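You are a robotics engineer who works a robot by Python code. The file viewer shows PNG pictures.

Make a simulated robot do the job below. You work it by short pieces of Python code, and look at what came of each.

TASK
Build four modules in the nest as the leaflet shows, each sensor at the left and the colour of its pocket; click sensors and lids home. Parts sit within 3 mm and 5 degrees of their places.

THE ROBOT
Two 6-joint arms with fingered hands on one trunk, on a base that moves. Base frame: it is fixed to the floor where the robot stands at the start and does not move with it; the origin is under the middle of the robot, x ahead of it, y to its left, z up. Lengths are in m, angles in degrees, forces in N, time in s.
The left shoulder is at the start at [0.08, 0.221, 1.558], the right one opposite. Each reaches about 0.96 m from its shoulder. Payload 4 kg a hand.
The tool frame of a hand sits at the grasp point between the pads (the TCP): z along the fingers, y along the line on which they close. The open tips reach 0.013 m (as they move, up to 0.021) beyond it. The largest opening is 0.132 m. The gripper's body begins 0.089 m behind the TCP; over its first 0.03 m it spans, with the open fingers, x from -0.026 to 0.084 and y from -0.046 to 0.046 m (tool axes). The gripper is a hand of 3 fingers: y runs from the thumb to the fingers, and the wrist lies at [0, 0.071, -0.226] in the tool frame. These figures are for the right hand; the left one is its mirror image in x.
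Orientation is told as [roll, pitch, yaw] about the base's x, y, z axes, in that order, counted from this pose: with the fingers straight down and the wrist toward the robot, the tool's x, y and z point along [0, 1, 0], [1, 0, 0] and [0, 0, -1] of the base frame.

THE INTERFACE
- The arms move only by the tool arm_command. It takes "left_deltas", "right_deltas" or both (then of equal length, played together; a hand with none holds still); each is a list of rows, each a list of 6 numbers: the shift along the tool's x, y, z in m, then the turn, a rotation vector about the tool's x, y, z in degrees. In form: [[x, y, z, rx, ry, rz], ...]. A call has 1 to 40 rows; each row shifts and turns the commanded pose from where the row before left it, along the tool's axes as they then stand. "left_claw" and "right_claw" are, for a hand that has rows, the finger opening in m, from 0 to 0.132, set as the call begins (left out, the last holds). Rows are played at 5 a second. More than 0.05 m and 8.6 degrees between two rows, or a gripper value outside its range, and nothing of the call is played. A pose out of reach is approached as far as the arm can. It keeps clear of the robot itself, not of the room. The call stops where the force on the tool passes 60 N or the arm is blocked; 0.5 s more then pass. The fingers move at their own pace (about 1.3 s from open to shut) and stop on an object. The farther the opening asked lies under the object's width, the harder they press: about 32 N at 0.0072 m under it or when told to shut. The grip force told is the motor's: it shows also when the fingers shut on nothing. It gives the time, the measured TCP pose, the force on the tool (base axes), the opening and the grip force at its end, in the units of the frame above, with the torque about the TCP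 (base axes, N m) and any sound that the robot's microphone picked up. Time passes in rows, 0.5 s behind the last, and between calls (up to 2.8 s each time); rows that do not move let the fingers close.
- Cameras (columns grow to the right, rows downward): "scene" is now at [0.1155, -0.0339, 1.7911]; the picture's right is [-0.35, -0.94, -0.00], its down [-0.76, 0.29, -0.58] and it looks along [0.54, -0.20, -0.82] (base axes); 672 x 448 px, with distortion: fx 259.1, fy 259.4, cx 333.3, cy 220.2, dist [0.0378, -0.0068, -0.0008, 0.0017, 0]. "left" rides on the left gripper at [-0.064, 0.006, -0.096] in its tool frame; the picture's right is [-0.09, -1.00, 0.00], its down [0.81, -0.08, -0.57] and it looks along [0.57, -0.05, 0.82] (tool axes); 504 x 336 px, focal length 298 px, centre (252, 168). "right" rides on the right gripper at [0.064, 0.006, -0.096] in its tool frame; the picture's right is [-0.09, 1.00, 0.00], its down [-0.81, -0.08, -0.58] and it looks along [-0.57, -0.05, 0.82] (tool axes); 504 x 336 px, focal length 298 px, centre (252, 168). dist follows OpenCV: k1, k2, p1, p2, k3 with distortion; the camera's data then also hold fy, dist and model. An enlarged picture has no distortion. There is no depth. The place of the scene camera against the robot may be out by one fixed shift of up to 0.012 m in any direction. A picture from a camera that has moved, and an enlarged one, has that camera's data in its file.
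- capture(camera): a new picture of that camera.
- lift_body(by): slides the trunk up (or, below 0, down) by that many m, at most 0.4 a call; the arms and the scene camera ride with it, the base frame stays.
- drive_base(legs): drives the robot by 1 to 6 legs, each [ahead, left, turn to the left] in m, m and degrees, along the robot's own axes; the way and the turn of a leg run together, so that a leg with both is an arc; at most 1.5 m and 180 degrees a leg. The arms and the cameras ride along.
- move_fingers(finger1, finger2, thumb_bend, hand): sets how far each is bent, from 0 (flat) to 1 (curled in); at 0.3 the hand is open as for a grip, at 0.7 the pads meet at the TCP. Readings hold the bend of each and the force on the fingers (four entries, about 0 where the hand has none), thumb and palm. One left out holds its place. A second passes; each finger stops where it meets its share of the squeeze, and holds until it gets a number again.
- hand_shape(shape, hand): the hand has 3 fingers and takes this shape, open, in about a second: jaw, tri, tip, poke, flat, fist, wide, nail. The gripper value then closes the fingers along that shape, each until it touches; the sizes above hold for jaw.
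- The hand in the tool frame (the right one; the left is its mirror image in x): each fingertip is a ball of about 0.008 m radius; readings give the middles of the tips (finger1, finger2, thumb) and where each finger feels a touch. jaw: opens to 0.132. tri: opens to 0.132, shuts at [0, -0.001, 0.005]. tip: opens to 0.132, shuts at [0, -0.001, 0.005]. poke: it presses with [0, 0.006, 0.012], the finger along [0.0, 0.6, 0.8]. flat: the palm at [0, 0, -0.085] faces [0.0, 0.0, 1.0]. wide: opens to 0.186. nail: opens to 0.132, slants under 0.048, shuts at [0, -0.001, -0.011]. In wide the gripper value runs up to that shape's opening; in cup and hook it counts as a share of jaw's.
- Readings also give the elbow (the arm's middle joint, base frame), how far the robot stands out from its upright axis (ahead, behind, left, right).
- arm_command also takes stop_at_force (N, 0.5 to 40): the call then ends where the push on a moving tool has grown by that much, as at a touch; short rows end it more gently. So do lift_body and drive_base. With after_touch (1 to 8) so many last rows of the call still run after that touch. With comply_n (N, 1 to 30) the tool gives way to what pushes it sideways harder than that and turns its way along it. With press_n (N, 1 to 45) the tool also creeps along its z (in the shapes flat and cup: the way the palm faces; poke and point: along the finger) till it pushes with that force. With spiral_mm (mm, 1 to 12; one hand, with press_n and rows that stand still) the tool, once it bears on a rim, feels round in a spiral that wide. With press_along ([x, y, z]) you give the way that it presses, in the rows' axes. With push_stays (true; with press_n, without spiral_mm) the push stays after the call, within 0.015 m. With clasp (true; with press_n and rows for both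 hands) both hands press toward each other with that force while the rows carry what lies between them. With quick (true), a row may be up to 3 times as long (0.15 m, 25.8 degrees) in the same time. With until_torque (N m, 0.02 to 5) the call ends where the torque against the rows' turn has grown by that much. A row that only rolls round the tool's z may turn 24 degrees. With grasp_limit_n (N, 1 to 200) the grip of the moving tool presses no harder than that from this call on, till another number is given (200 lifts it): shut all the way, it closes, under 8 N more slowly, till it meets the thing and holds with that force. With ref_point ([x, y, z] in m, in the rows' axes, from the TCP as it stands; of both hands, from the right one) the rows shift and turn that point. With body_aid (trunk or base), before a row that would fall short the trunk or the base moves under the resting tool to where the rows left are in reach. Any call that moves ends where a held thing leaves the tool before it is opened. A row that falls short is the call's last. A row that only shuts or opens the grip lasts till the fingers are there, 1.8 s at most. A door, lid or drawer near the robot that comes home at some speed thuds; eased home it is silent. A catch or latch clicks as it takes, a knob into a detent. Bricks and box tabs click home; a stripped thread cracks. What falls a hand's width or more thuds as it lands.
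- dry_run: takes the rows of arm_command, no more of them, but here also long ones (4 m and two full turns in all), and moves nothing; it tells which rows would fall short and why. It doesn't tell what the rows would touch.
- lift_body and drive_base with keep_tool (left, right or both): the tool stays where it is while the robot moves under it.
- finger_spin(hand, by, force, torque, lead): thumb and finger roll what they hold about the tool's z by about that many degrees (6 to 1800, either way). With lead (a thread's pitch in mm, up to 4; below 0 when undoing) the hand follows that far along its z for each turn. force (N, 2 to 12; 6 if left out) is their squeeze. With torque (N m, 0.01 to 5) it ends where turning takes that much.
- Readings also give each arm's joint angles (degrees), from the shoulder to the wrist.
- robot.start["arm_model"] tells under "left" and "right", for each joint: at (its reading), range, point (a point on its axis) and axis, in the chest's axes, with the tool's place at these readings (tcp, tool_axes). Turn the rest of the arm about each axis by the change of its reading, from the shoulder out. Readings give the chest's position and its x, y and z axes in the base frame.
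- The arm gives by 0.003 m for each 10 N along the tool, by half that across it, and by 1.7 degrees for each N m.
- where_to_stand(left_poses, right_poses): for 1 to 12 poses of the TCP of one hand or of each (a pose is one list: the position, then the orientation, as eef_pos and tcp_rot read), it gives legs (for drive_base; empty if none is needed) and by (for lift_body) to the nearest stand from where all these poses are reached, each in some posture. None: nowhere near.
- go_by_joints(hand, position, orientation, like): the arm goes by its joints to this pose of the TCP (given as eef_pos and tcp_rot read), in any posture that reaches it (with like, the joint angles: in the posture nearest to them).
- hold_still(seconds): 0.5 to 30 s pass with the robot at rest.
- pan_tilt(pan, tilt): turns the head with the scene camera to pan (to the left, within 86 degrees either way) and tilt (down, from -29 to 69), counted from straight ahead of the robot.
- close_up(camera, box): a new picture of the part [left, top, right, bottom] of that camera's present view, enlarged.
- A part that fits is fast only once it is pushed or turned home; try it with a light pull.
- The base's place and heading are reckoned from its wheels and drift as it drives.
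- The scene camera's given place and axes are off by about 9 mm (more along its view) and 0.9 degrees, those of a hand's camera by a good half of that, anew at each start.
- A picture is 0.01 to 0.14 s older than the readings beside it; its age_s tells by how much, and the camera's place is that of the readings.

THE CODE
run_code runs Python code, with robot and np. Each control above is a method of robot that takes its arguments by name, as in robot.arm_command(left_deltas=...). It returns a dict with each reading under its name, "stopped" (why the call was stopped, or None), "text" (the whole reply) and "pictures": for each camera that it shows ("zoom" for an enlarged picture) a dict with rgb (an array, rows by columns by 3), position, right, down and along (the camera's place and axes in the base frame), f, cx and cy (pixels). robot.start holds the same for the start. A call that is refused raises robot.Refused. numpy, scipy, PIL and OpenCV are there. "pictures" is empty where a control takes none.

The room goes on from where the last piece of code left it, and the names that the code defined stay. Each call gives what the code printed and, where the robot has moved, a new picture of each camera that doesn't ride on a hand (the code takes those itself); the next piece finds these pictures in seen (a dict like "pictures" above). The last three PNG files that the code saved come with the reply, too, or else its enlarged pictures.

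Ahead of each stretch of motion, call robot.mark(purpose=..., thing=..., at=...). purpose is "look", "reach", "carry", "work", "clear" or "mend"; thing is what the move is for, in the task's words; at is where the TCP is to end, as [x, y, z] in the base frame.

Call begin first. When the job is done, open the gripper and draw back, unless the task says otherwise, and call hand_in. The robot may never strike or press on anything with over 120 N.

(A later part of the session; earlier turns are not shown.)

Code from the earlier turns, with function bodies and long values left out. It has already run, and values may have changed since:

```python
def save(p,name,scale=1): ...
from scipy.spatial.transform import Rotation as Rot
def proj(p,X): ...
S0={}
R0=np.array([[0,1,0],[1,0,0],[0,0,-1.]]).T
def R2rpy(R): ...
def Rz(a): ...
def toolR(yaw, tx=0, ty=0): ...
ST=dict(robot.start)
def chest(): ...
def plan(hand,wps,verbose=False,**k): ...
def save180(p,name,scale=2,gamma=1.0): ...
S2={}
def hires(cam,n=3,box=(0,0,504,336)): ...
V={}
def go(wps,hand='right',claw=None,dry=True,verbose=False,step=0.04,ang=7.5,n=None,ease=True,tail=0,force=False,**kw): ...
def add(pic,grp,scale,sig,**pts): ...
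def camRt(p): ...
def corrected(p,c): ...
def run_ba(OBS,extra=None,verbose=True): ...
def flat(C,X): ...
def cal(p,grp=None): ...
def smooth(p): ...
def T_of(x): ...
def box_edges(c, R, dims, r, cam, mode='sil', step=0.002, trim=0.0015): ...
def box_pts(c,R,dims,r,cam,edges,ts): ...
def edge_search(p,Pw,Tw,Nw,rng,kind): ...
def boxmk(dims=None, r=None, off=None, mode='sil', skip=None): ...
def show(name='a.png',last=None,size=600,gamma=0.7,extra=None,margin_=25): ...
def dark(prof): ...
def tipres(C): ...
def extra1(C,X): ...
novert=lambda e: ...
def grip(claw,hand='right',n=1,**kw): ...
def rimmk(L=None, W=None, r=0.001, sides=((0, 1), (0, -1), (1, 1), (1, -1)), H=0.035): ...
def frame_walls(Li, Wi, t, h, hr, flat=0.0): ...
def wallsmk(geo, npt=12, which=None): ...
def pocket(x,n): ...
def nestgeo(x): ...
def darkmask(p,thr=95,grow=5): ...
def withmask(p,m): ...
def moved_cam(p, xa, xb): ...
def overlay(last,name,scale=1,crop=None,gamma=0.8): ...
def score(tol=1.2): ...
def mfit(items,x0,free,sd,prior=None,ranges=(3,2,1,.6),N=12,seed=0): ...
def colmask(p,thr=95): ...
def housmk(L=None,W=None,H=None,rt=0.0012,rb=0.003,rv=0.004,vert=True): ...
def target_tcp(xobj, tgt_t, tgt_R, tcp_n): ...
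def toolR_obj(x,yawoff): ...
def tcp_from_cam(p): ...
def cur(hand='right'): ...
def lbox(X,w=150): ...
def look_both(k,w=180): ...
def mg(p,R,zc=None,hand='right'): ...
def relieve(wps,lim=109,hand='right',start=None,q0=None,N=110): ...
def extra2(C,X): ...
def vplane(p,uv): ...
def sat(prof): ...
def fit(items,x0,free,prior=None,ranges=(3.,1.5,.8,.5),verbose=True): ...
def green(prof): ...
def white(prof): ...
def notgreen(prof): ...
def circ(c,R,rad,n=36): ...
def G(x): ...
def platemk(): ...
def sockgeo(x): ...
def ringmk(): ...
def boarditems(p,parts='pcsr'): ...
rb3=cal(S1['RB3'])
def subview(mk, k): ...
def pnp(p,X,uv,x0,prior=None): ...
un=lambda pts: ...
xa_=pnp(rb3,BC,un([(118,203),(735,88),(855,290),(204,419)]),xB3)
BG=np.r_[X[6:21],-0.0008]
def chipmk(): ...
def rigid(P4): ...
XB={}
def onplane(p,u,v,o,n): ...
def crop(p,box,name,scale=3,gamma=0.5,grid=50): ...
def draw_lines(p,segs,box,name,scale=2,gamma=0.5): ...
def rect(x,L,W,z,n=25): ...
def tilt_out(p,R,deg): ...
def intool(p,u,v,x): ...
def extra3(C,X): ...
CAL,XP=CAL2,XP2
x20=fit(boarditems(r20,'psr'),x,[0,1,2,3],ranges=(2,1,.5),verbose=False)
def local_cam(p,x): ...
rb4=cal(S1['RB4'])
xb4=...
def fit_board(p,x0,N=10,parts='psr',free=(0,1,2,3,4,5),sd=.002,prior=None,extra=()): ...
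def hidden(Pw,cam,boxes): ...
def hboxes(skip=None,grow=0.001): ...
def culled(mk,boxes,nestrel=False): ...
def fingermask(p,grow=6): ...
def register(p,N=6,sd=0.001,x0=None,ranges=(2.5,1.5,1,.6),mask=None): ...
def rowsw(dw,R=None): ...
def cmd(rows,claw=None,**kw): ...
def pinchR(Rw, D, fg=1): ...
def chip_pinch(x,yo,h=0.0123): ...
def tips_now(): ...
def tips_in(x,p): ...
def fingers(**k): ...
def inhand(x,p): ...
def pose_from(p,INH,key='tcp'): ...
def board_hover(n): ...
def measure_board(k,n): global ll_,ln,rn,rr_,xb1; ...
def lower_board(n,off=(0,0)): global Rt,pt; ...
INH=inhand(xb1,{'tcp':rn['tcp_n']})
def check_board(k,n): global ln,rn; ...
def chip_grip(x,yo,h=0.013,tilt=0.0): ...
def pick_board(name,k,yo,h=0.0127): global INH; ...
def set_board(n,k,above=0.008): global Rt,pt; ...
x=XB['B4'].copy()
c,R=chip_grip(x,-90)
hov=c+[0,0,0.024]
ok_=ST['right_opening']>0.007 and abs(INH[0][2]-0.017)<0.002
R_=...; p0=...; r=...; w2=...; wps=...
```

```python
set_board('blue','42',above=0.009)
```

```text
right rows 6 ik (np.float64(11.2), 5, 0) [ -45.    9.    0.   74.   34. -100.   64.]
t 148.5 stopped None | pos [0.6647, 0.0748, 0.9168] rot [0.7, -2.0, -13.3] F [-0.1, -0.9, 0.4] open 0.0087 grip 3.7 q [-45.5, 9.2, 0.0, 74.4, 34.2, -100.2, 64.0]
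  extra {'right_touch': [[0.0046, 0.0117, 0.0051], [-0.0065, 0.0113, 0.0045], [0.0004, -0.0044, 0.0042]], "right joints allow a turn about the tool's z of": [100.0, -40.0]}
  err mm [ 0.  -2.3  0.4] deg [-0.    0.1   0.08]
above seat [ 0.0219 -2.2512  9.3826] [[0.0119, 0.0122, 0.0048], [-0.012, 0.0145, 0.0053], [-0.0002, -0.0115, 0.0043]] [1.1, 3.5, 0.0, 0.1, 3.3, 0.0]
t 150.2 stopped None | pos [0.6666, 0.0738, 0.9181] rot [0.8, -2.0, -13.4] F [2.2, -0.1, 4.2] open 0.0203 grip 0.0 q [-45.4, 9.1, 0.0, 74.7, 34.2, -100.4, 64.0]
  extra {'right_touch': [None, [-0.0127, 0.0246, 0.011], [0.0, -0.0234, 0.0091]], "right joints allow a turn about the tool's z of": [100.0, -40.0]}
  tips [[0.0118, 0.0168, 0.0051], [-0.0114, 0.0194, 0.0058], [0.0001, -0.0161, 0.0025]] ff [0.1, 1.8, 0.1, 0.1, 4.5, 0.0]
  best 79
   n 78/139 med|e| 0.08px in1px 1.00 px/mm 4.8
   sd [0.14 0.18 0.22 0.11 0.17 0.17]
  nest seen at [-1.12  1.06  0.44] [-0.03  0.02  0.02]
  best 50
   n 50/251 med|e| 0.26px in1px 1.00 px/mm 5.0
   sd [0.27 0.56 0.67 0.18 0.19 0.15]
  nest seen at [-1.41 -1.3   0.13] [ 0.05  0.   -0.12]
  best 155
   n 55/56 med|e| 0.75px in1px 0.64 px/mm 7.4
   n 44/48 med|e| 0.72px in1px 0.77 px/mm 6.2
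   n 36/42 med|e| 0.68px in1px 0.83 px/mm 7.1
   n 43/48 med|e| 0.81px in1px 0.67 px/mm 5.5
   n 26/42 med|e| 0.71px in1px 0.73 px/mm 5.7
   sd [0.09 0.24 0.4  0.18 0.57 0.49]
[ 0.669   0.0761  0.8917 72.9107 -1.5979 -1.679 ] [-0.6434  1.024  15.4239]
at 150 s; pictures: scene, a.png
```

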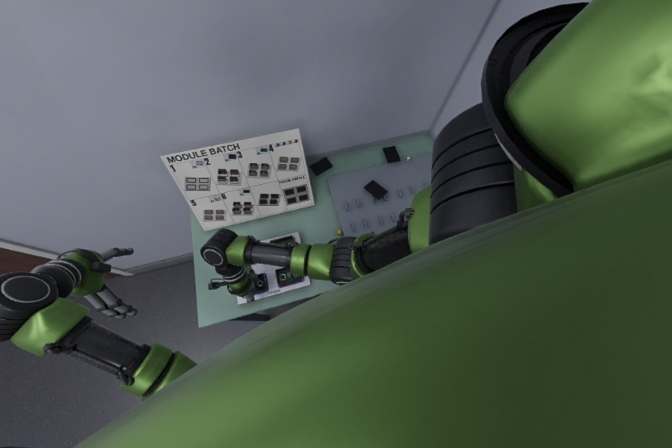

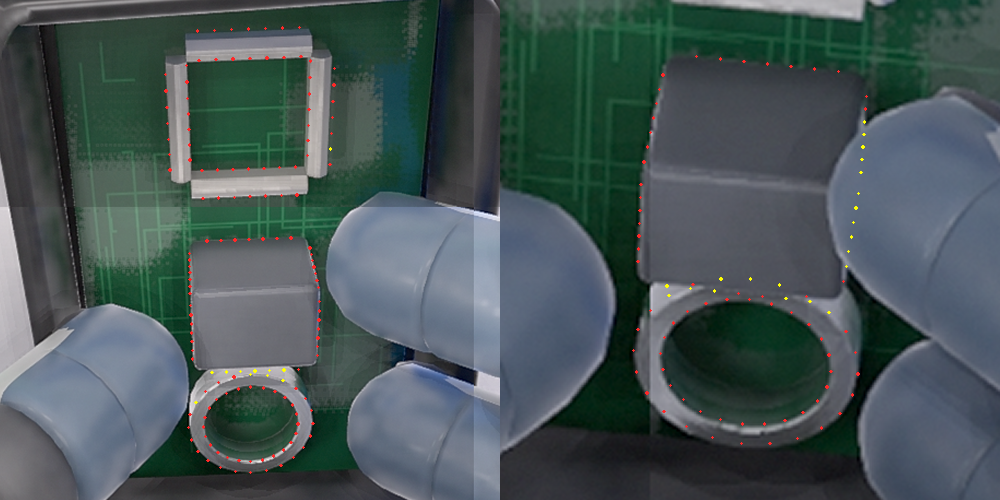

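```python
def cylmk(D=None,H=None,r=0.0007,parts='tsb'):
    # x = pose of the bottom middle, x[6]=diameter, x[7]=height
    def mk(x,cam):
        def fn(x):
            d=x[6] if D is None else D; h=x[7] if H is None else H; t,R=T_of(x); cl=R.T@(cam-t); a0=np.arctan2(cl[1],cl[0]); rho=np.hypot(cl[0],cl[1])
            PP=[];TT=[];NN=[]
            def arc(a,z):
                n=np.stack([np.cos(a),np.sin(a),0*a],1); T=np.stack([-np.sin(a),np.cos(a),0*a],1); c=n*(d/2-r)+[0,0,z]
                m=np.cross(T,c-cl); m/=np.linalg.norm(m,axis=1)[:,None]; m*=np.sign((m*(n+[0,0,1 if z>h/2 else -1])).sum(1))[:,None]
                PP.append(c+r*m);TT.append(T);NN.append(m)
            if 't' in parts: arc(a0+np.pi+np.linspace(-1.45,1.45,16),h-r)
            if 'b' in parts: arc(a0+np.linspace(-1.3,1.3,14),r)
            if 's' in parts and rho>d:
                for s in (-1,1):
                    a=a0+s*np.arccos(d/2/rho); n=np.array([np.cos(a),np.sin(a),0]); z=np.linspace(.1,.9,9)*h
                    PP.append(n*d/2+z[:,None]*[0,0,1]);TT.append(np.tile([0,0,1.],(9,1)));NN.append(np.tile(n,(9,1)))
            return np.vstack(PP)@R.T+t,np.vstack(TT)@R.T,np.vstack(NN)@R.T
        return fn
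    return mk
def warm(prof): return prof[...,0]+0.0
ZT=0.8612; ZM=0.8685
XC={}
r10=cal(V['r10']); r0=cal(V['r0']); r26=cal(V['r26']); L_=[]
for p in (r10,r0):
    x=np.r_[XP['c3'][:2],ZM,0,0,0,.0125,.015]
    x=mfit([(p,cylmk(),warm)],x,[0,1,6,7],{0:.001,1:.001},N=4,ranges=(2.5,1.5,1,.5)); print(x); L_+=fit.last
x=np.r_[XP['c4'][:2],ZT,0,0,0,.0125,.015]; x=mfit([(r0,cylmk(),warm)],x,[0,1,6,7],{0:.001,1:.001},N=4,ranges=(2.5,1.5,1,.5)); print(x); L_.append((dict(r0),)+fit.last[0][1:]); XC['c4']=x
show('a.png',last=L_,size=400)
def cubemk(S=None,H=None,r=0.0008):
    def geo(x):
        s=x[6] if S is None else S; h=x[7] if H is None else H; t,R=T_of(x); return t+R[:,2]*h/2,R,np.array([s,s,h]),r
    def mk(x,cam):
        c,R,D,rr=geo(x); E=box_edges(c,R,D,rr,cam); ts=[np.linspace(-.85,.85,10) for e in E]
        return lambda x: box_pts(*geo(x),cam,E,ts)
    return mk
r18=cal(V['r18']); l1=cal(V['l1']); s2h=cal(S2['H'],'s1'); s0c=cal(S0['C'],'s0'); L_=[]
for p in (r18,l1,s2h):
    x=np.r_[XP['pur'][:2],ZM,8,0,0,.014,.014]
    x=mfit([(p,cubemk(),sat)],x,[0,1,3,6,7],{0:.001,1:.001,3:8},N=6,ranges=(2.5,1.5,1,.5),prior={7:(.014,.002)}); print(x); L_+=fit.last
show('b.png',last=L_,size=400)
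```

```text
best 40
   n 43/48 med|e| 0.20px in1px 0.91 px/mm 5.5
   sd [0.1  0.35 0.22 0.38]
[ 0.8168 -0.6898  0.8685  0.      0.      0.      0.0133  0.0133]
  best 46
   n 47/48 med|e| 0.21px in1px 0.98 px/mm 2.7
   sd [0.42 0.33 0.39 0.63]
[ 0.819  -0.6892  0.8685  0.      0.      0.      0.013   0.0127]
  best 48
   n 48/48 med|e| 0.13px in1px 1.00 px/mm 3.5
   sd [0.1  0.33 0.24 0.47]
[ 0.6182 -0.7722  0.8612  0.      0.      0.      0.013   0.013 ]
  best 60
   n 60/60 med|e| 0.07px in1px 1.00 px/mm 5.0
   sd [0.14 0.19 1.54 0.17 0.24]
[ 0.6215 -0.3     0.8685  5.0684  0.      0.      0.0138  0.0129]
  best 60
   n 60/60 med|e| 0.07px in1px 1.00 px/mm 2.2
   sd [0.2  0.6  3.39 0.43 0.49]
[ 0.6193 -0.3036  0.8685  6.2052  0.      0.      0.0136  0.013 ]
  best 60
   n 60/60 med|e| 0.14px in1px 1.00 px/mm 1.9
   sd [0.28 0.31 3.36 0.33 1.53]
[ 0.6211 -0.2982  0.8685  5.7354  0.      0.      0.0137  0.0141]
at 150 s; pictures: a.png, b.png
```

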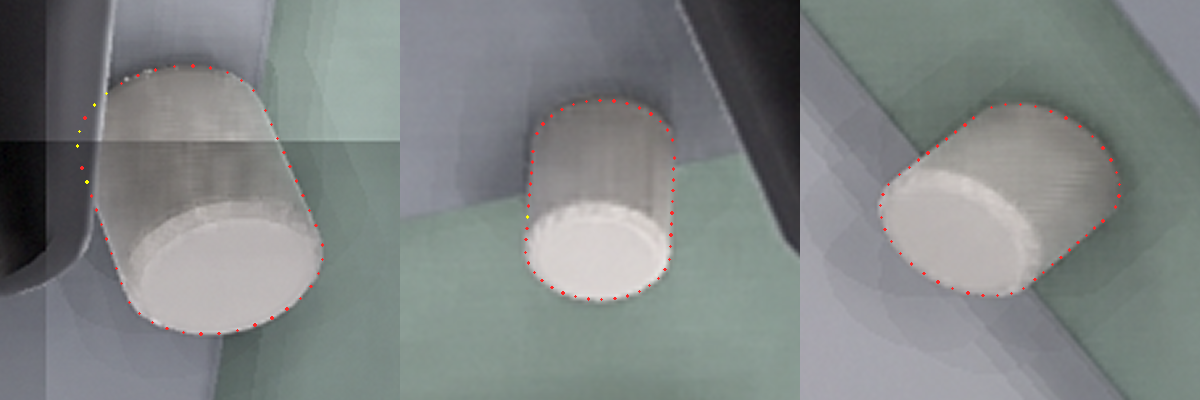

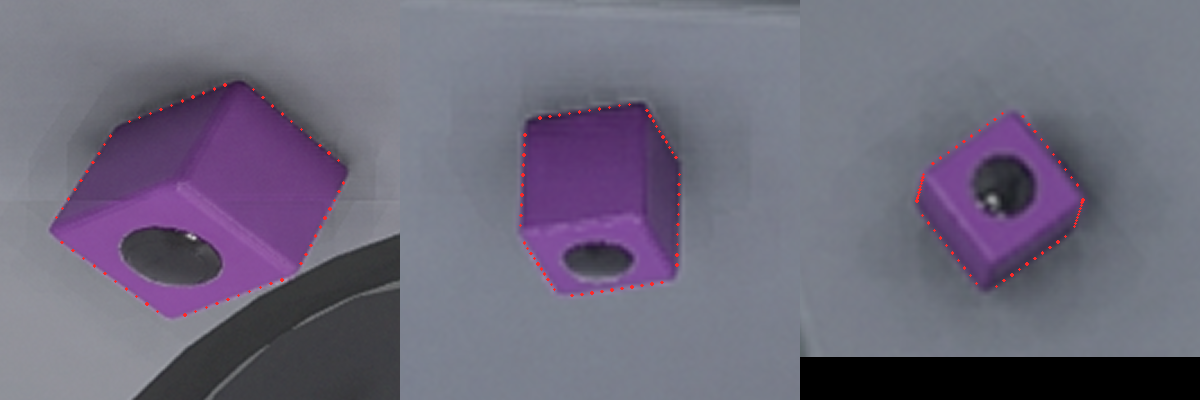

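```python
views=[(cal(V['r18']),XB['B1']),(cal(V['r20']),x20),(cal(V['r37']),XB['B3']),(cal(V['r40']),np.array([0.4607,-0.5123,0.8721,66.95,0,0])),(cal(V['r26']),np.array([0.7318,-0.3717,0.8749,131.94,0.1,8.5])),(cal(V['r28']),np.array([0.7324,-0.3723,0.876,131.8,0,8.4])),(rb3,xa_),(rb4,xb4)]
X=np.r_[np.zeros(6),BG[:15]]; items=[]
for k,(p,x0) in enumerate(views):
    p=withmask(p,fingermask(p) if k<6 else np.zeros(p['rgb'].shape[:2],bool))
    x=mfit(boarditems(p,'psr'),x0,[0,1,2,3,4,5],{0:.001,1:.001,2:.001},N=3,ranges=(2,1,.5)) if False else fit(boarditems(p,'psr'),x0,[0,1,2,3,4,5],prior={4:(x0[4],.5),5:(x0[5],.5)},ranges=(3,2,1,.5),verbose=False)
    X=np.r_[X,x[:3],x[3:]/1000]; items+=[(q,subview(mk,k),kd) for q,mk,kd in boarditems(p,'psr')]
pri={i:(X[i],.001) for i in range(7,21)}
for k in (0,1,2,3): pri[21+6*k+4]=(0,.0002); pri[21+6*k+5]=(0,.0002)
X=fit(items,X,[7,8]+list(range(12,len(X))),prior=pri,ranges=(.8,.6,.4,.4),verbose=False); print(X[6:21]*1000,np.round(fit.sd[:11],2))
for p,Pw,m,ok in fit.last: print(round(float(np.median(np.linalg.norm(proj(p,Pw)-m,axis=1)[ok])),2),end=' ')
BG_old=BG.copy(); BG[:15]=X[6:21]
```

```text
[ 73.      46.2198   2.0291  12.      16.      15.      22.3884  14.928    2.5754   2.8526   4.1993 -23.1251   9.1338   6.9863   4.919 ] [0.08 0.18 0.05 0.07 0.06 0.14 0.14 0.06 0.03 0.03 0.1 ]
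0.21 0.13 0.17 0.23 0.25 0.35 0.21 0.28 0.1 0.45 0.36 0.11 0.23 0.16 0.15 0.36 0.24 0.13 0.21 0.49 0.33 0.27 0.45 0.17
at 150 s; pictures: none, as the robot has not moved
```

```python
import inspect
print(list(V.keys()))
p=robot.capture(camera='scene')['pictures']['scene']; save(p,'a.png',2) if 'scale' in inspect.signature(save).parameters else None
```

```text
['r0', 'l0', 'r1', 'l1', 'r2', 'r3', 'r4', 'l4', 'l4b', 'r5', 'l5', 'r6', 'r7', 'r8', 'l8', 'r9', 'r10', 'r11', 'l11', 'r12', 'l12', 'r13', 'r14', 'r15', 'l15', 'r16', 'l16', 'r17', 'l17', 'r18', 'r19', 'r20', 'r21', 'r22', 'l22', 'r23', 'l23', 'r24', 'l24', 'r25', 'l25', 'r26', 'r27', 'r28', 'r29', 'r30', 'l30', 'r31', 'l31', 'r32', 'l32', 'r33', 'l33', 'r34', 'l34', 'r35', 'l35', 'r36', 'r37', 'rt', 'rg', 'r38', 'l38', 'r39', 'l39', 'r40', 'l40', 'r41', 'l41', 'r42', 'l42']
(p, name, scale=1)
at 150 s; pictures: a.png
```

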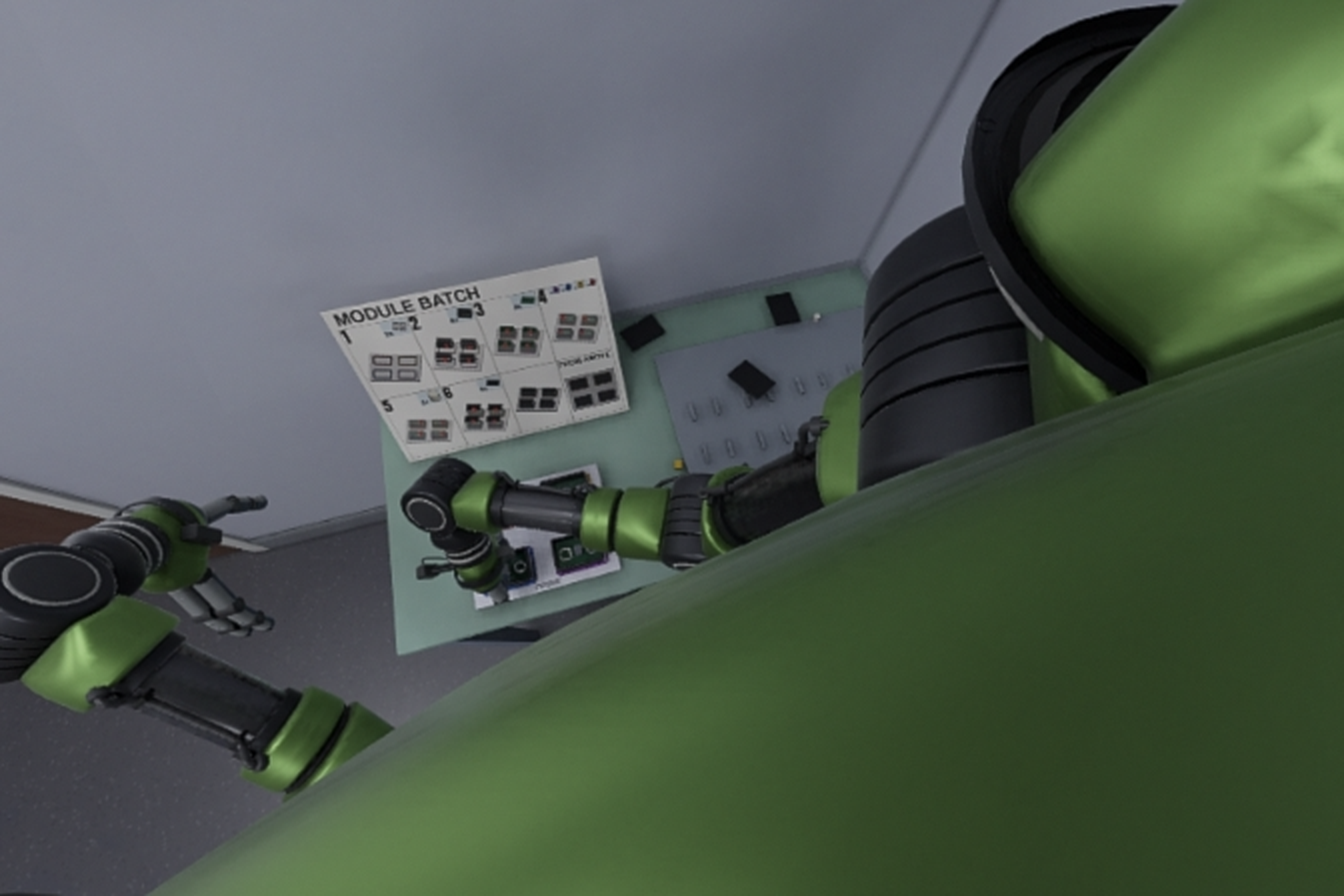

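```python
Xp=np.array([0.6213,-0.300,0.875])
best=[]
for k,p in V.items():
    if not k.startswith('r'): continue
    try:
        q=cal(p); d=(Xp-q['position'])@q['along']
        if d<=0: continue
        uv=proj(q,Xp)[0]; h,w=q['rgb'].shape[:2]
        if 0<uv[0]<w and 0<uv[1]<h: best.append((q['f']/d/1000,k,uv.round(),p.get('stand')))
    except Exception as e: print(k,e)
best.sort(reverse=True); print(best)
for i,(s,k,uv,st) in enumerate(best[:3]):
    crop(V[k],(0,0,V[k]['rgb'].shape[1],V[k]['rgb'].shape[0]),'abc'[i]+'.png',scale=0.9,gamma=0.7,grid=100)
```

```text
[(np.float64(5.99289566727072), 'r20', array([ 21., 828.]), 1), (np.float64(5.93404003521399), 'r21', array([ 16., 821.]), 1), (np.float64(5.774120810409798), 'r19', array([ 48., 812.]), 1), (np.float64(4.952642798882889), 'r18', array([125., 671.]), 1), (np.float64(3.380362538006966), 'r31', array([1382.,  864.]), 1), (np.float64(3.3702835581707453), 'r33', array([1376.,  867.]), 1), (np.float64(3.368253347125232), 'r35', array([1378.,  857.]), 1), (np.float64(3.3656688537830837), 'r34', array([1377.,  856.]), 1), (np.float64(3.359718193833055), 'r32', array([1383.,  867.]), 1), (np.float64(3.1876588685527674), 'r30', array([1317.,  831.]), 1), (np.float64(2.241712918043551), 'r36', array([917., 570.]), 1)]
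at 150 s; pictures: a.png, b.png, c.png
```

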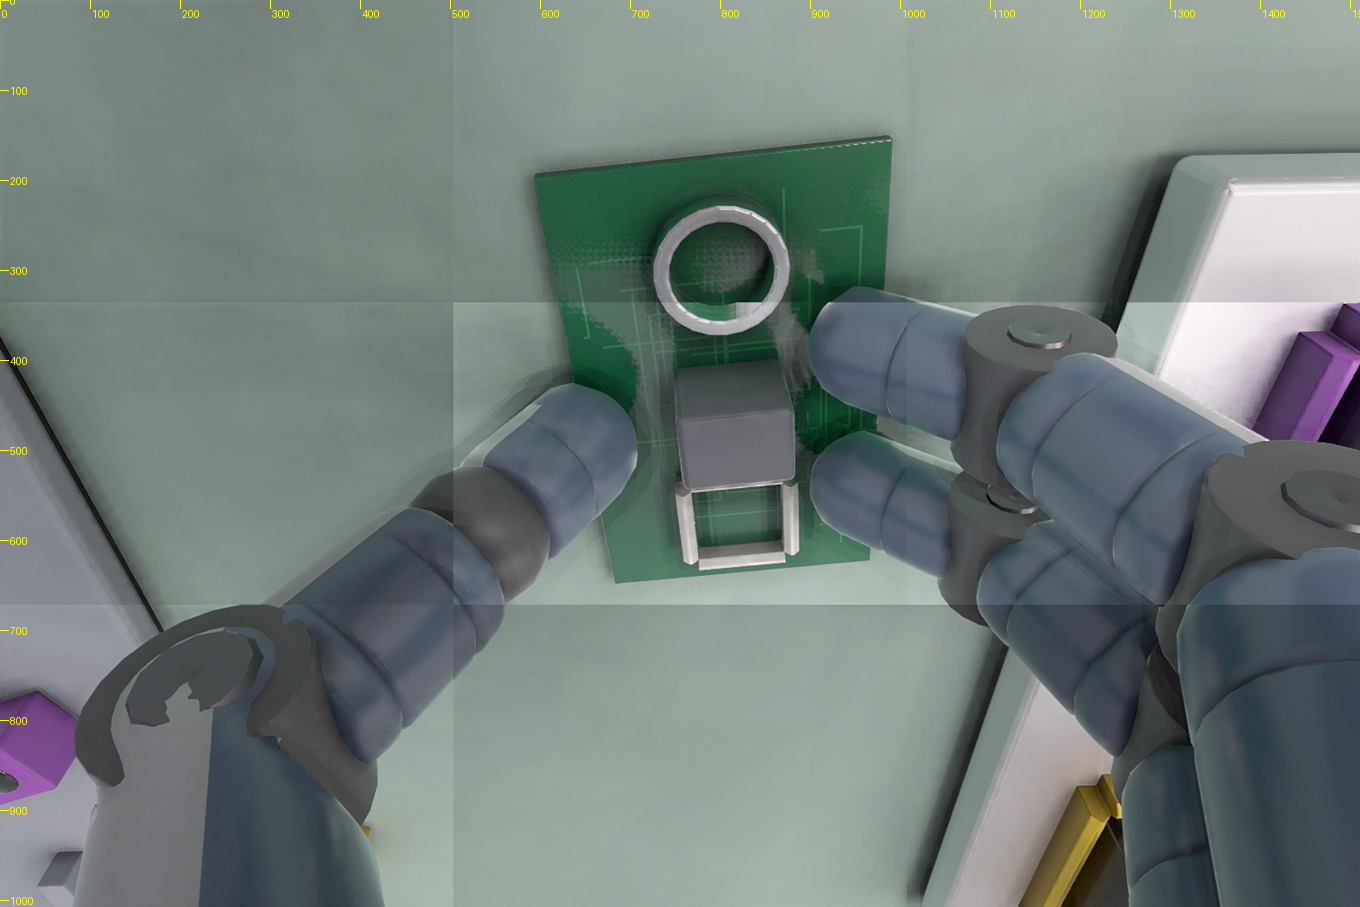

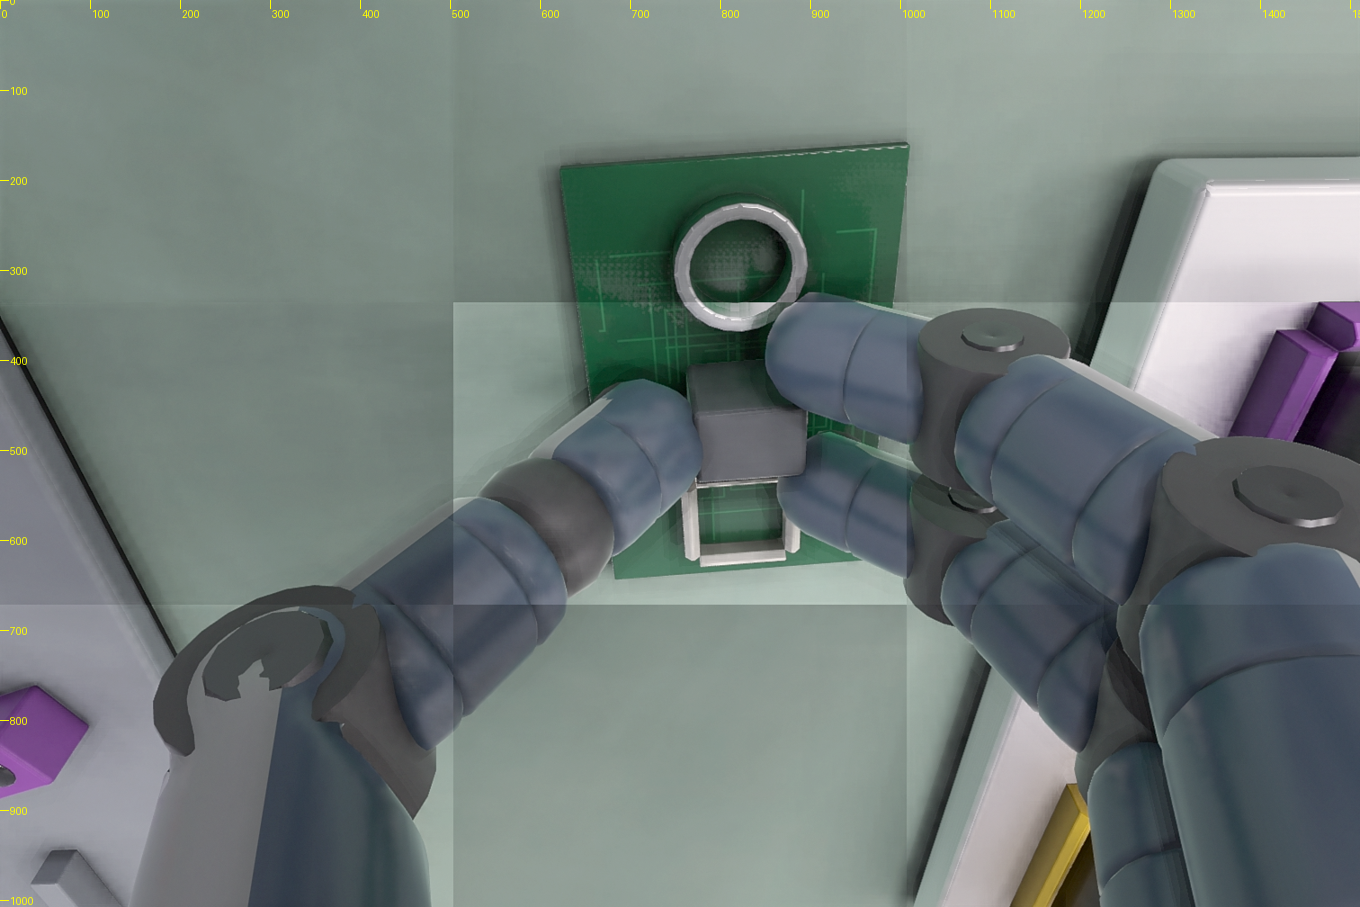

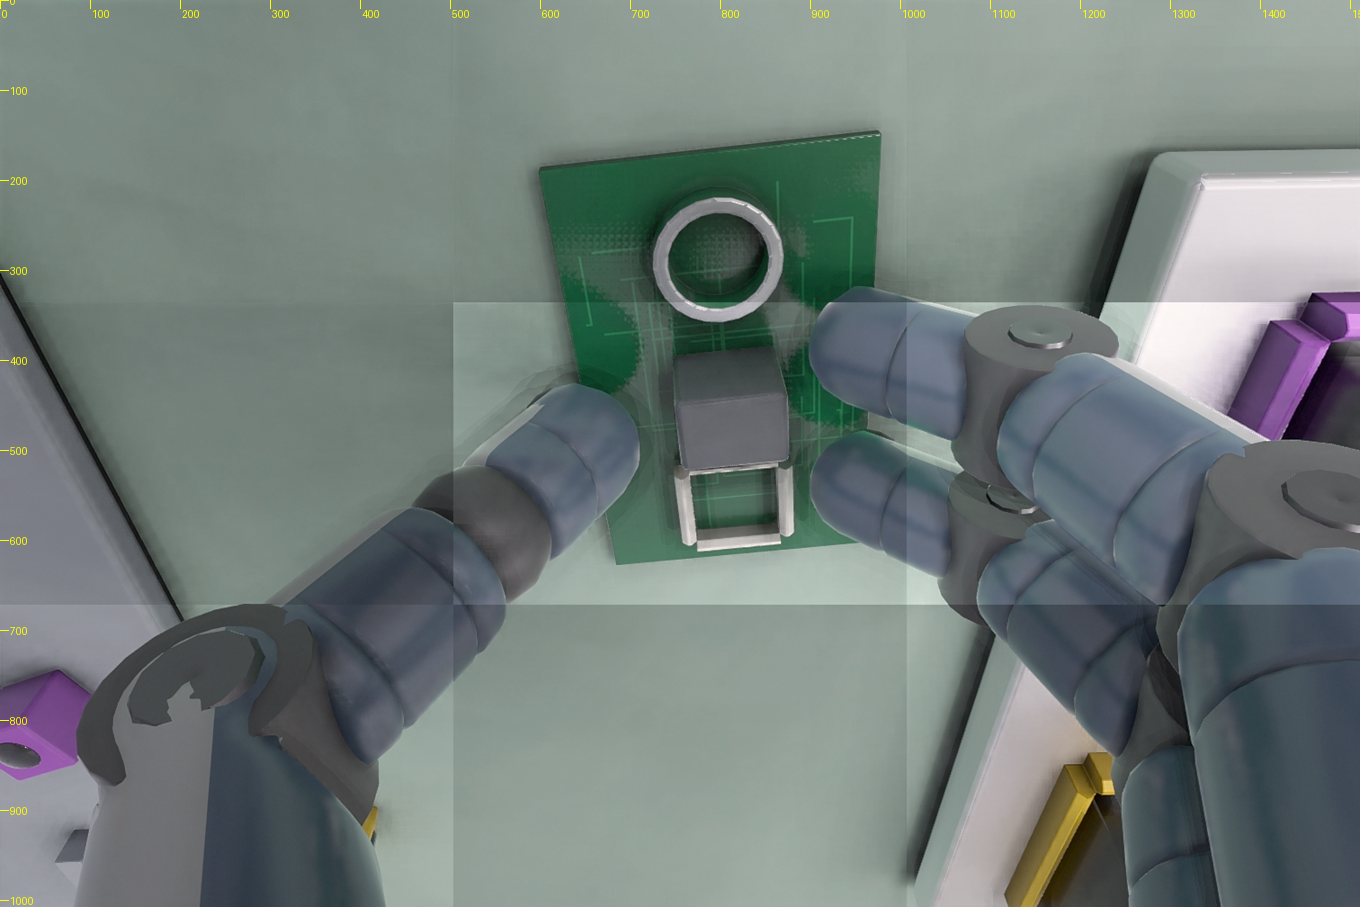

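```python
for i,k in enumerate(['r36','r30']):
    crop(V[k],(0,0,V[k]['rgb'].shape[1],V[k]['rgb'].shape[0]),'abc'[i]+'.png',scale=0.9,gamma=0.7,grid=100)
for nm,X in dict(pur=(0.6213,-0.300),blue=(0.595,-0.464),red=(0.523,-0.375),yel=(0.686,-0.271),c1=(0.560,-0.309),c2=(0.508,-0.297),c3=(0.817,-0.69),c4=(0.618,-0.772)).items():
    print(nm,[(y,mg(np.r_[X,0.889],toolR(y))) for y in range(-180,181,30)])
```

```text
pur [(-180, '19(j6,el108)'), (-150, '32(j1,el107)'), (-120, '35(j5,el104)'), (-90, '17(j5,el101)'), (-60, '5(j5,el99)'), (-30, '-3(j5,el97)'), (0, '-4(j5,el97)'), (30, '1(j5,el98)'), (60, '12(j5,el100)'), (90, '28(j5,el103)'), (120, '33(j1,el106)'), (150, '29(j1,el108)'), (180, '19(j6,el108)')]
blue [(-180, '35(j0,el101)'), (-150, '28(j5,el97)'), (-120, '12(j5,el93)'), (-90, '0(j5,el90)'), (-60, '-5(j5,el88)'), (-30, '-4(j5,el89)'), (0, '5(j5,el91)'), (30, '19(j5,el95)'), (60, '37(j5,el99)'), (90, '40(j1,el102)'), (120, '11(j6,el104)'), (150, '37(j6,el103)'), (180, '35(j0,el101)')]
red [(-180, '17(j0,el108)'), (-150, '20(j0,el106)'), (-120, '11(j5,el104)'), (-90, '2(j5,el102)'), (-60, '-2(j5,el102)'), (-30, '-0(j5,el102)'), (0, '6(j5,el103)'), (30, '17(j5,el105)'), (60, '30(j1,el107)'), (90, '25(j1,el109)'), (120, '22(j1,el110)'), (150, '23(j1,el110)'), (180, '17(j0,el108)')]
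yel [(-180, '-8(j6,el104)'), (-150, '39(j1,el103)'), (-120, '43(j5,el100)'), (-90, '23(j5,el96)'), (-60, '8(j5,el93)'), (-30, '-2(j5,el90)'), (0, '-5(j5,el89)'), (30, '-2(j5,el90)'), (60, '8(j5,el93)'), (90, '23(j5,el97)'), (120, '43(j5,el100)'), (150, '39(j1,el103)'), (180, '-8(j6,el104)')]
c1 [(-180, '21(j1,el110)'), (-150, '26(j1,el109)'), (-120, '26(j5,el107)'), (-90, '13(j5,el105)'), (-60, '3(j5,el103)'), (-30, '-1(j5,el102)'), (0, '-1(j5,el103)'), (30, '5(j5,el104)'), (60, '15(j5,el105)'), (90, '30(j5,el107)'), (120, '25(j1,el109)'), (150, '21(j1,el110)'), (180, '21(j1,el110)')]
c2 [(-180, '-1(j0,el110)'), (-150, '16(j0,el110)'), (-120, '18(j5,el109)'), (-90, '10(j5,el108)'), (-60, '5(j5,el107)'), (-30, '2(j5,el106)'), (0, '3(j5,el106)'), (30, '7(j5,el107)'), (60, '14(j5,el108)'), (90, '23(j5,el109)'), (120, '20(j1,el110)'), (150, '15(j1,el111)'), (180, '-1(j0,el110)')]
c3 [(-180, '38(j3,el40)'), (-150, 'X0.726'), (-120, 'X0.754'), (-90, 'X0.776'), (-60, 'X0.788'), (-30, 'X0.786'), (0, 'X0.772'), (30, 'X0.748'), (60, 'X0.720'), (90, '41(j3,el43)'), (120, '15(j6,el50)'), (150, '27(j6,el49)'), (180, '38(j3,el40)')]
c4 [(-180, '24(j0,el42)'), (-150, 'X0.724'), (-120, 'X0.747'), (-90, 'X0.762'), (-60, 'X0.764'), (-30, 'X0.753'), (0, 'X0.731'), (30, '35(j3,el37)'), (60, '38(j0,el52)'), (90, '27(j6,el59)'), (120, '12(j6,el60)'), (150, '26(j0,el54)'), (180, '24(j0,el42)')]
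at 150 s; pictures: a.png, b.png
```

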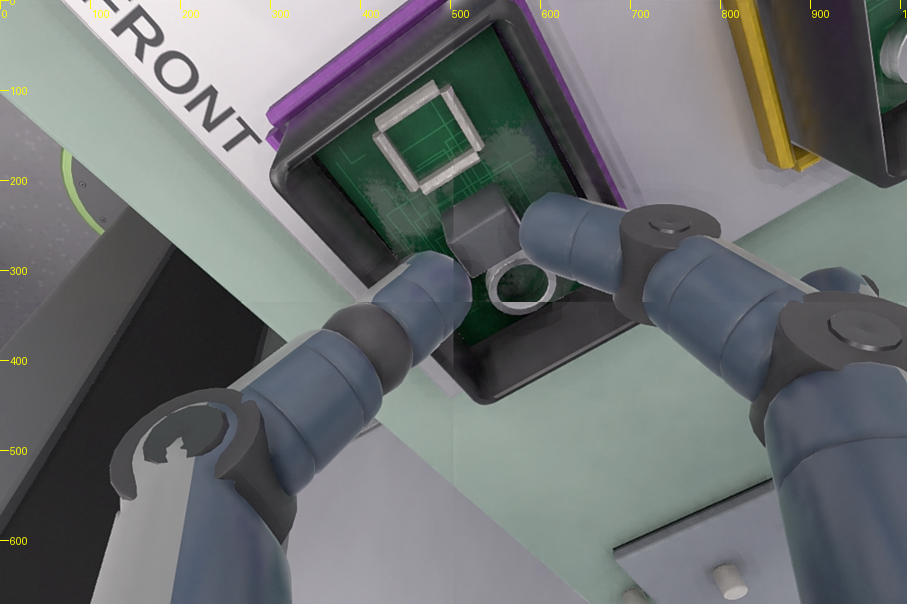

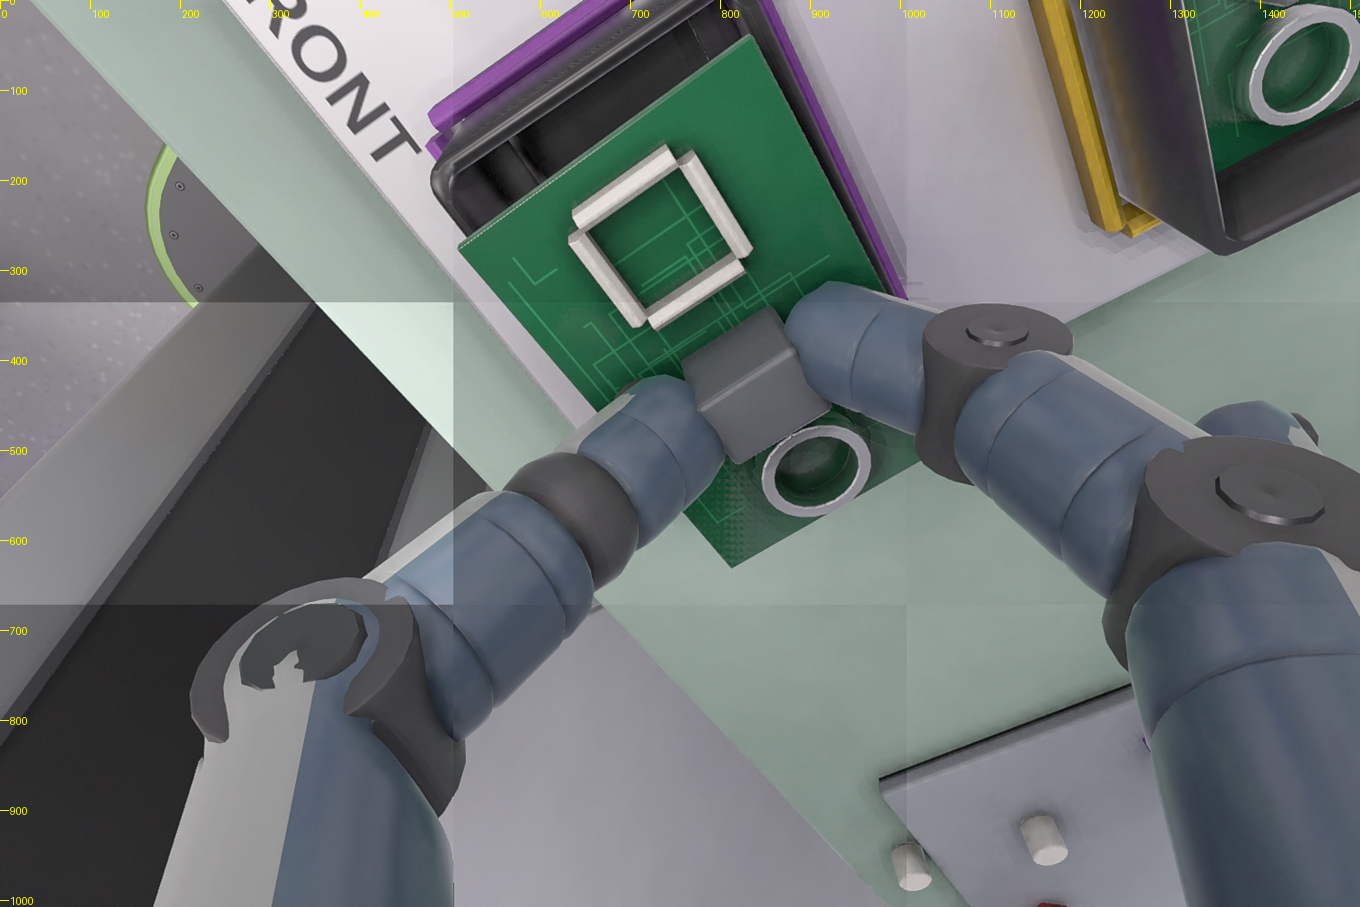

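```python
def rotw(axis_az,deg): a=np.radians(axis_az); return Rot.from_rotvec(np.radians(deg)*np.array([np.cos(a),np.sin(a),0])).as_matrix()
PC=np.array([-0.006,0.002,0.004])   # middle of the thumb + finger2 pinch in the tool frame
def pinchpose(c,az,lean=0,roll=0,off=24.5,pc=None):
    # c: middle of the pinch, az: azimuth of the line thumb->finger2; lean>0: the camera side rises; roll>0: the finger side rises
    R=rotw(az-90,roll)@rotw(az,lean)@Rz(az+off)@R0
    return np.asarray(c,float)-R@(PC if pc is None else pc),R
Y0=np.array([0.686,-0.271,ZT+0.012])
for roll in (0,5,8,11):
    p,R=pinchpose(Y0,-28,-10,roll); print(roll,R2rpy(R).round(1),mg(p,R),'idle tip z',(p+R@[.012,.0766,.0045])[2]-ZT,'cam',p+R@[.064,.006,-.096])
for c in [(0.72,-0.19),(0.70,-0.20),(0.66,-0.19)]:
  for az in (-28,-15,0,15,30,45,60):
    p,R=pinchpose(np.r_[c,ZT+.013],az,58,0); p2,R2=pinchpose(np.r_[c,ZT+.016],az,0,0); p3,R3=pinchpose(np.r_[c,ZT+.016],az+90,0,0)
    print(c,az,mg(p,R),'wrist',(p+R@[0,.071,-.226]).round(3),'| upright',mg(p2,R2),'| +90',mg(p3,R3))
```

```text
0 [-9.1  4.1 -3.8] -7(j5,el81) idle tip z 0.0032913598771582286 cam [ 0.702  -0.1869  0.9603]
5 [-11.2  -0.4  -3.9] -3(j5,el85) idle tip z 0.008590329668105134 cam [ 0.6953 -0.1834  0.9578]
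8 [-12.4  -3.2  -3.9] -1(j5,el86) idle tip z 0.011784760196570598 cam [ 0.6915 -0.1813  0.956 ]
11 [-13.6  -5.9  -3.8] 1(j5,el88) idle tip z 0.014979780682376043 cam [ 0.6877 -0.1793  0.9539]
(0.72, -0.19) -28 13(j5,el73) wrist [ 0.69  -0.375  1.025] | upright -2(j5,el81) | +90 14(j5,el87)
(0.72, -0.19) -15 8(j5,el67) wrist [ 0.732 -0.377  1.025] | upright -4(j5,el80) | +90 21(j5,el89)
(0.72, -0.19) 0 5(j5,el59) wrist [ 0.78  -0.367  1.025] | upright -4(j5,el81) | +90 30(j5,el92)
(0.72, -0.19) 15 5(j5,el50) wrist [ 0.824 -0.345  1.025] | upright -2(j5,el81) | +90 40(j5,el94)
(0.72, -0.19) 30 7(j5,el39) wrist [ 0.861 -0.313  1.025] | upright 1(j5,el83) | +90 48(j1,el96)
(0.72, -0.19) 45 12(j5,el26) wrist [ 0.888 -0.273  1.025] | upright 6(j5,el85) | +90 46(j1,el97)
(0.72, -0.19) 60 X0.727 wrist [ 0.903 -0.226  1.025] | upright 13(j5,el87) | +90 33(j6,el98)
(0.7, -0.2) -28 12(j5,el75) wrist [ 0.67  -0.385  1.025] | upright -2(j5,el84) | +90 14(j5,el90)
(0.7, -0.2) -15 7(j5,el69) wrist [ 0.712 -0.387  1.025] | upright -4(j5,el84) | +90 21(j5,el92)
(0.7, -0.2) 0 4(j5,el62) wrist [ 0.76  -0.377  1.025] | upright -4(j5,el84) | +90 30(j5,el94)
(0.7, -0.2) 15 3(j5,el54) wrist [ 0.804 -0.355  1.025] | upright -2(j5,el85) | +90 41(j5,el96)
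(0.7, -0.2) 30 5(j5,el46) wrist [ 0.841 -0.323  1.025] | upright 1(j5,el86) | +90 45(j1,el98)
(0.7, -0.2) 45 8(j5,el37) wrist [ 0.868 -0.283  1.025] | upright 7(j5,el88) | +90 43(j1,el99)
(0.7, -0.2) 60 12(j5,el28) wrist [ 0.883 -0.236  1.025] | upright 13(j5,el90) | +90 33(j6,el100)
(0.66, -0.19) -28 11(j5,el79) wrist [ 0.63  -0.375  1.025] | upright -1(j5,el89) | +90 12(j5,el94)
(0.66, -0.19) -15 7(j5,el75) wrist [ 0.672 -0.377  1.025] | upright -3(j5,el89) | +90 18(j5,el95)
(0.66, -0.19) 0 3(j5,el69) wrist [ 0.72  -0.367  1.025] | upright -4(j5,el89) | +90 27(j5,el97)
(0.66, -0.19) 15 2(j5,el63) wrist [ 0.764 -0.345  1.025] | upright -3(j5,el90) | +90 37(j5,el99)
(0.66, -0.19) 30 2(j5,el57) wrist [ 0.801 -0.313  1.025] | upright 0(j5,el91) | +90 41(j1,el101)
(0.66, -0.19) 45 3(j5,el51) wrist [ 0.828 -0.273  1.025] | upright 5(j5,el92) | +90 39(j1,el102)
(0.66, -0.19) 60 6(j5,el46) wrist [ 0.843 -0.226  1.025] | upright 11(j5,el94) | +90 37(j1,el103)
at 150 s; pictures: none, as the robot has not moved
```

```python
PC=np.array([0.006,0.0005,0.0043])   # middle of the thumb + finger1 pinch in the tool frame
def pinchpose(c,az,lean=0,roll=0,off=-25,pc=None):
    # c: middle of the pinch, az: azimuth of the line thumb->finger1; lean>0: the camera side rises; roll>0: the finger side rises
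    R=rotw(az-90,roll)@rotw(az,lean)@Rz(az+off)@R0
    return np.asarray(c,float)-R@(PC if pc is None else pc),R
p,R=pinchpose(Y0+[0.002,0.004,0.032],152,22,0); print(R2rpy(R),mg(p,R),'cam',p+R@[.064,.006,-.096],'f1',p+R@[.012,.013,.005],'th',p+R@[0,-.0125,.0035])
for l in (25,0,-40):
    for c in (Y0,[0.71,-0.19,ZT+.013],[0.69,-0.22,ZT+.013]): print(l,mg(*pinchpose(c,152,l)),end='  ')
    print()
robot.mark(purpose='clear',thing='board in the blue pocket',at=[0.667,0.074,0.95])
p0,R_=cur()
r=cmd(rowsw([[0,0,0.008],[0,0,0.014],[0,0,0.012]]))
```

```text
[ 20.1113   9.1091 128.6186] 24(j5,el91) cam [ 0.6577 -0.2611  1.017 ] f1 [ 0.6756 -0.2608  0.9046] th [ 0.7008 -0.2735  0.906 ]
25 26(j5,el82)  25 19(j5,el71)  25 20(j5,el77)  
0 44(j1,el98)  0 38(j5,el92)  0 41(j5,el96)  
-40 6(j6,el96)  -40 37(j1,el96)  -40 35(j1,el97)  
t 151.3 stopped None | pos [0.6657, 0.0743, 0.9505] rot [0.8, -2.0, -13.3] F [-0.3, -0.3, -0.3] open 0.0204 grip 0.1 q [-45.4, 8.1, 0.0, 81.3, 35.0, -105.2, 67.3]
  extra {"right joints allow a turn about the tool's z of": [100.0, -20.0]}
  tips [[0.0119, 0.018, 0.005], [-0.0118, 0.0188, 0.0059], [0.0, -0.0201, 0.0045]] ff [0.0, 0.0, 0.0, 0.0, 0.1, 0.0]
at 151 s; pictures: scene
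```

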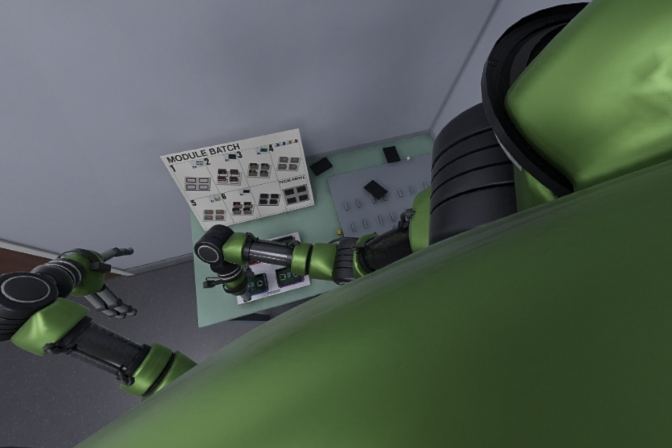

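```python
x=check_board('43','blue')
pL,RL=pinchpose(Y0+[0.002,0.004,0.030],152,22,0)
robot.mark(purpose='reach',thing='yellow sensor',at=[0.686,-0.268,0.875])
fingers(finger1=0.64,finger2=0.08,thumb_bend=0.645)
w=relieve([(np.array([0.70,-0.06,0.962]),toolR(45)),(np.array([0.70,-0.19,0.955]),pinchpose(Y0,125,12)[1]),(pL,RL)],lim=111)
r=go(w)
print(ST['right_fingertips'],ST['right_bend'])
V['r44']=hires('right',3); crop(V['r44'],(0,0,1512,1008),'b.png',scale=0.9,gamma=0.7,grid=100)
```

```text
best 74
   n 94/169 med|e| 0.19px in1px 0.79 px/mm 4.2
   sd [0.13 0.17 0.25 0.1  0.18 0.18]
  nest seen at [-0.29  0.97 -0.9 ] [-0.07 -0.01 -0.05]
  best 66
   n 79/251 med|e| 0.20px in1px 0.84 px/mm 5.0
   sd [0.16 0.48 0.51 0.1  0.17 0.14]
  nest seen at [-1.47 -1.18  0.61] [ 0.02 -0.   -0.  ]
  best 190
   n 54/56 med|e| 0.39px in1px 0.78 px/mm 6.0
   n 46/48 med|e| 0.34px in1px 1.00 px/mm 5.2
   n 39/42 med|e| 0.76px in1px 0.72 px/mm 5.7
   n 43/48 med|e| 0.45px in1px 0.93 px/mm 5.4
   n 28/42 med|e| 0.45px in1px 0.71 px/mm 5.6
   sd [0.08 0.18 0.36 0.17 0.72 0.48]
[ 0.6688  0.0747  0.8894 72.8083  0.4998 -1.0325] [-0.8444 -0.3826 13.1517]
t 152.6 stopped None | pos [0.666, 0.0745, 0.9507] rot [0.8, -2.0, -13.3] F [0.0, -0.3, 0.2] open 0.0242 grip 0.1 q [-45.4, 8.2, 0.0, 81.3, 34.9, -105.2, 67.4]
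  extra {'left_mean force': [-0.18, 0.11, 0.0], 'right_mean force': [-0.11, 0.02, 0.07]}
  tips [[0.0119, 0.018, 0.005], [-0.0119, 0.0322, 0.0095], [0.0001, -0.019, 0.0045]] bend [0.64, 0.55, 0.64] ff [0.0, 0.0, 0.0, 0.0, 0.0, 0.0]
  relief max 24.0 end 0.0
right rows 24 ik (np.float64(4.6), 5, 10) [ -25.  -13.    0.   91.  -51.  -90. -100.]
t 158.2 stopped None | pos [0.6932, -0.264, 0.9069] rot [19.9, 9.1, 128.7] F [-0.1, 0.4, -0.2] open 0.0242 grip 0.1 q [-25.3, -13.0, 0.0, 91.4, -51.3, -90.7, -99.7]
  extra {"right joints allow a turn about the tool's z of": [40.0, -60.0]}
  err mm [-0.8 -1.3  3.1] deg [ 0.15 -0.08  0.15]
[[0.0119, 0.018, 0.005], [-0.0121, 0.091, -0.004], [0.0001, -0.019, 0.0045]] [0.64, 0.14, 0.64]
at 158 s; pictures: scene, a.png, b.png
```

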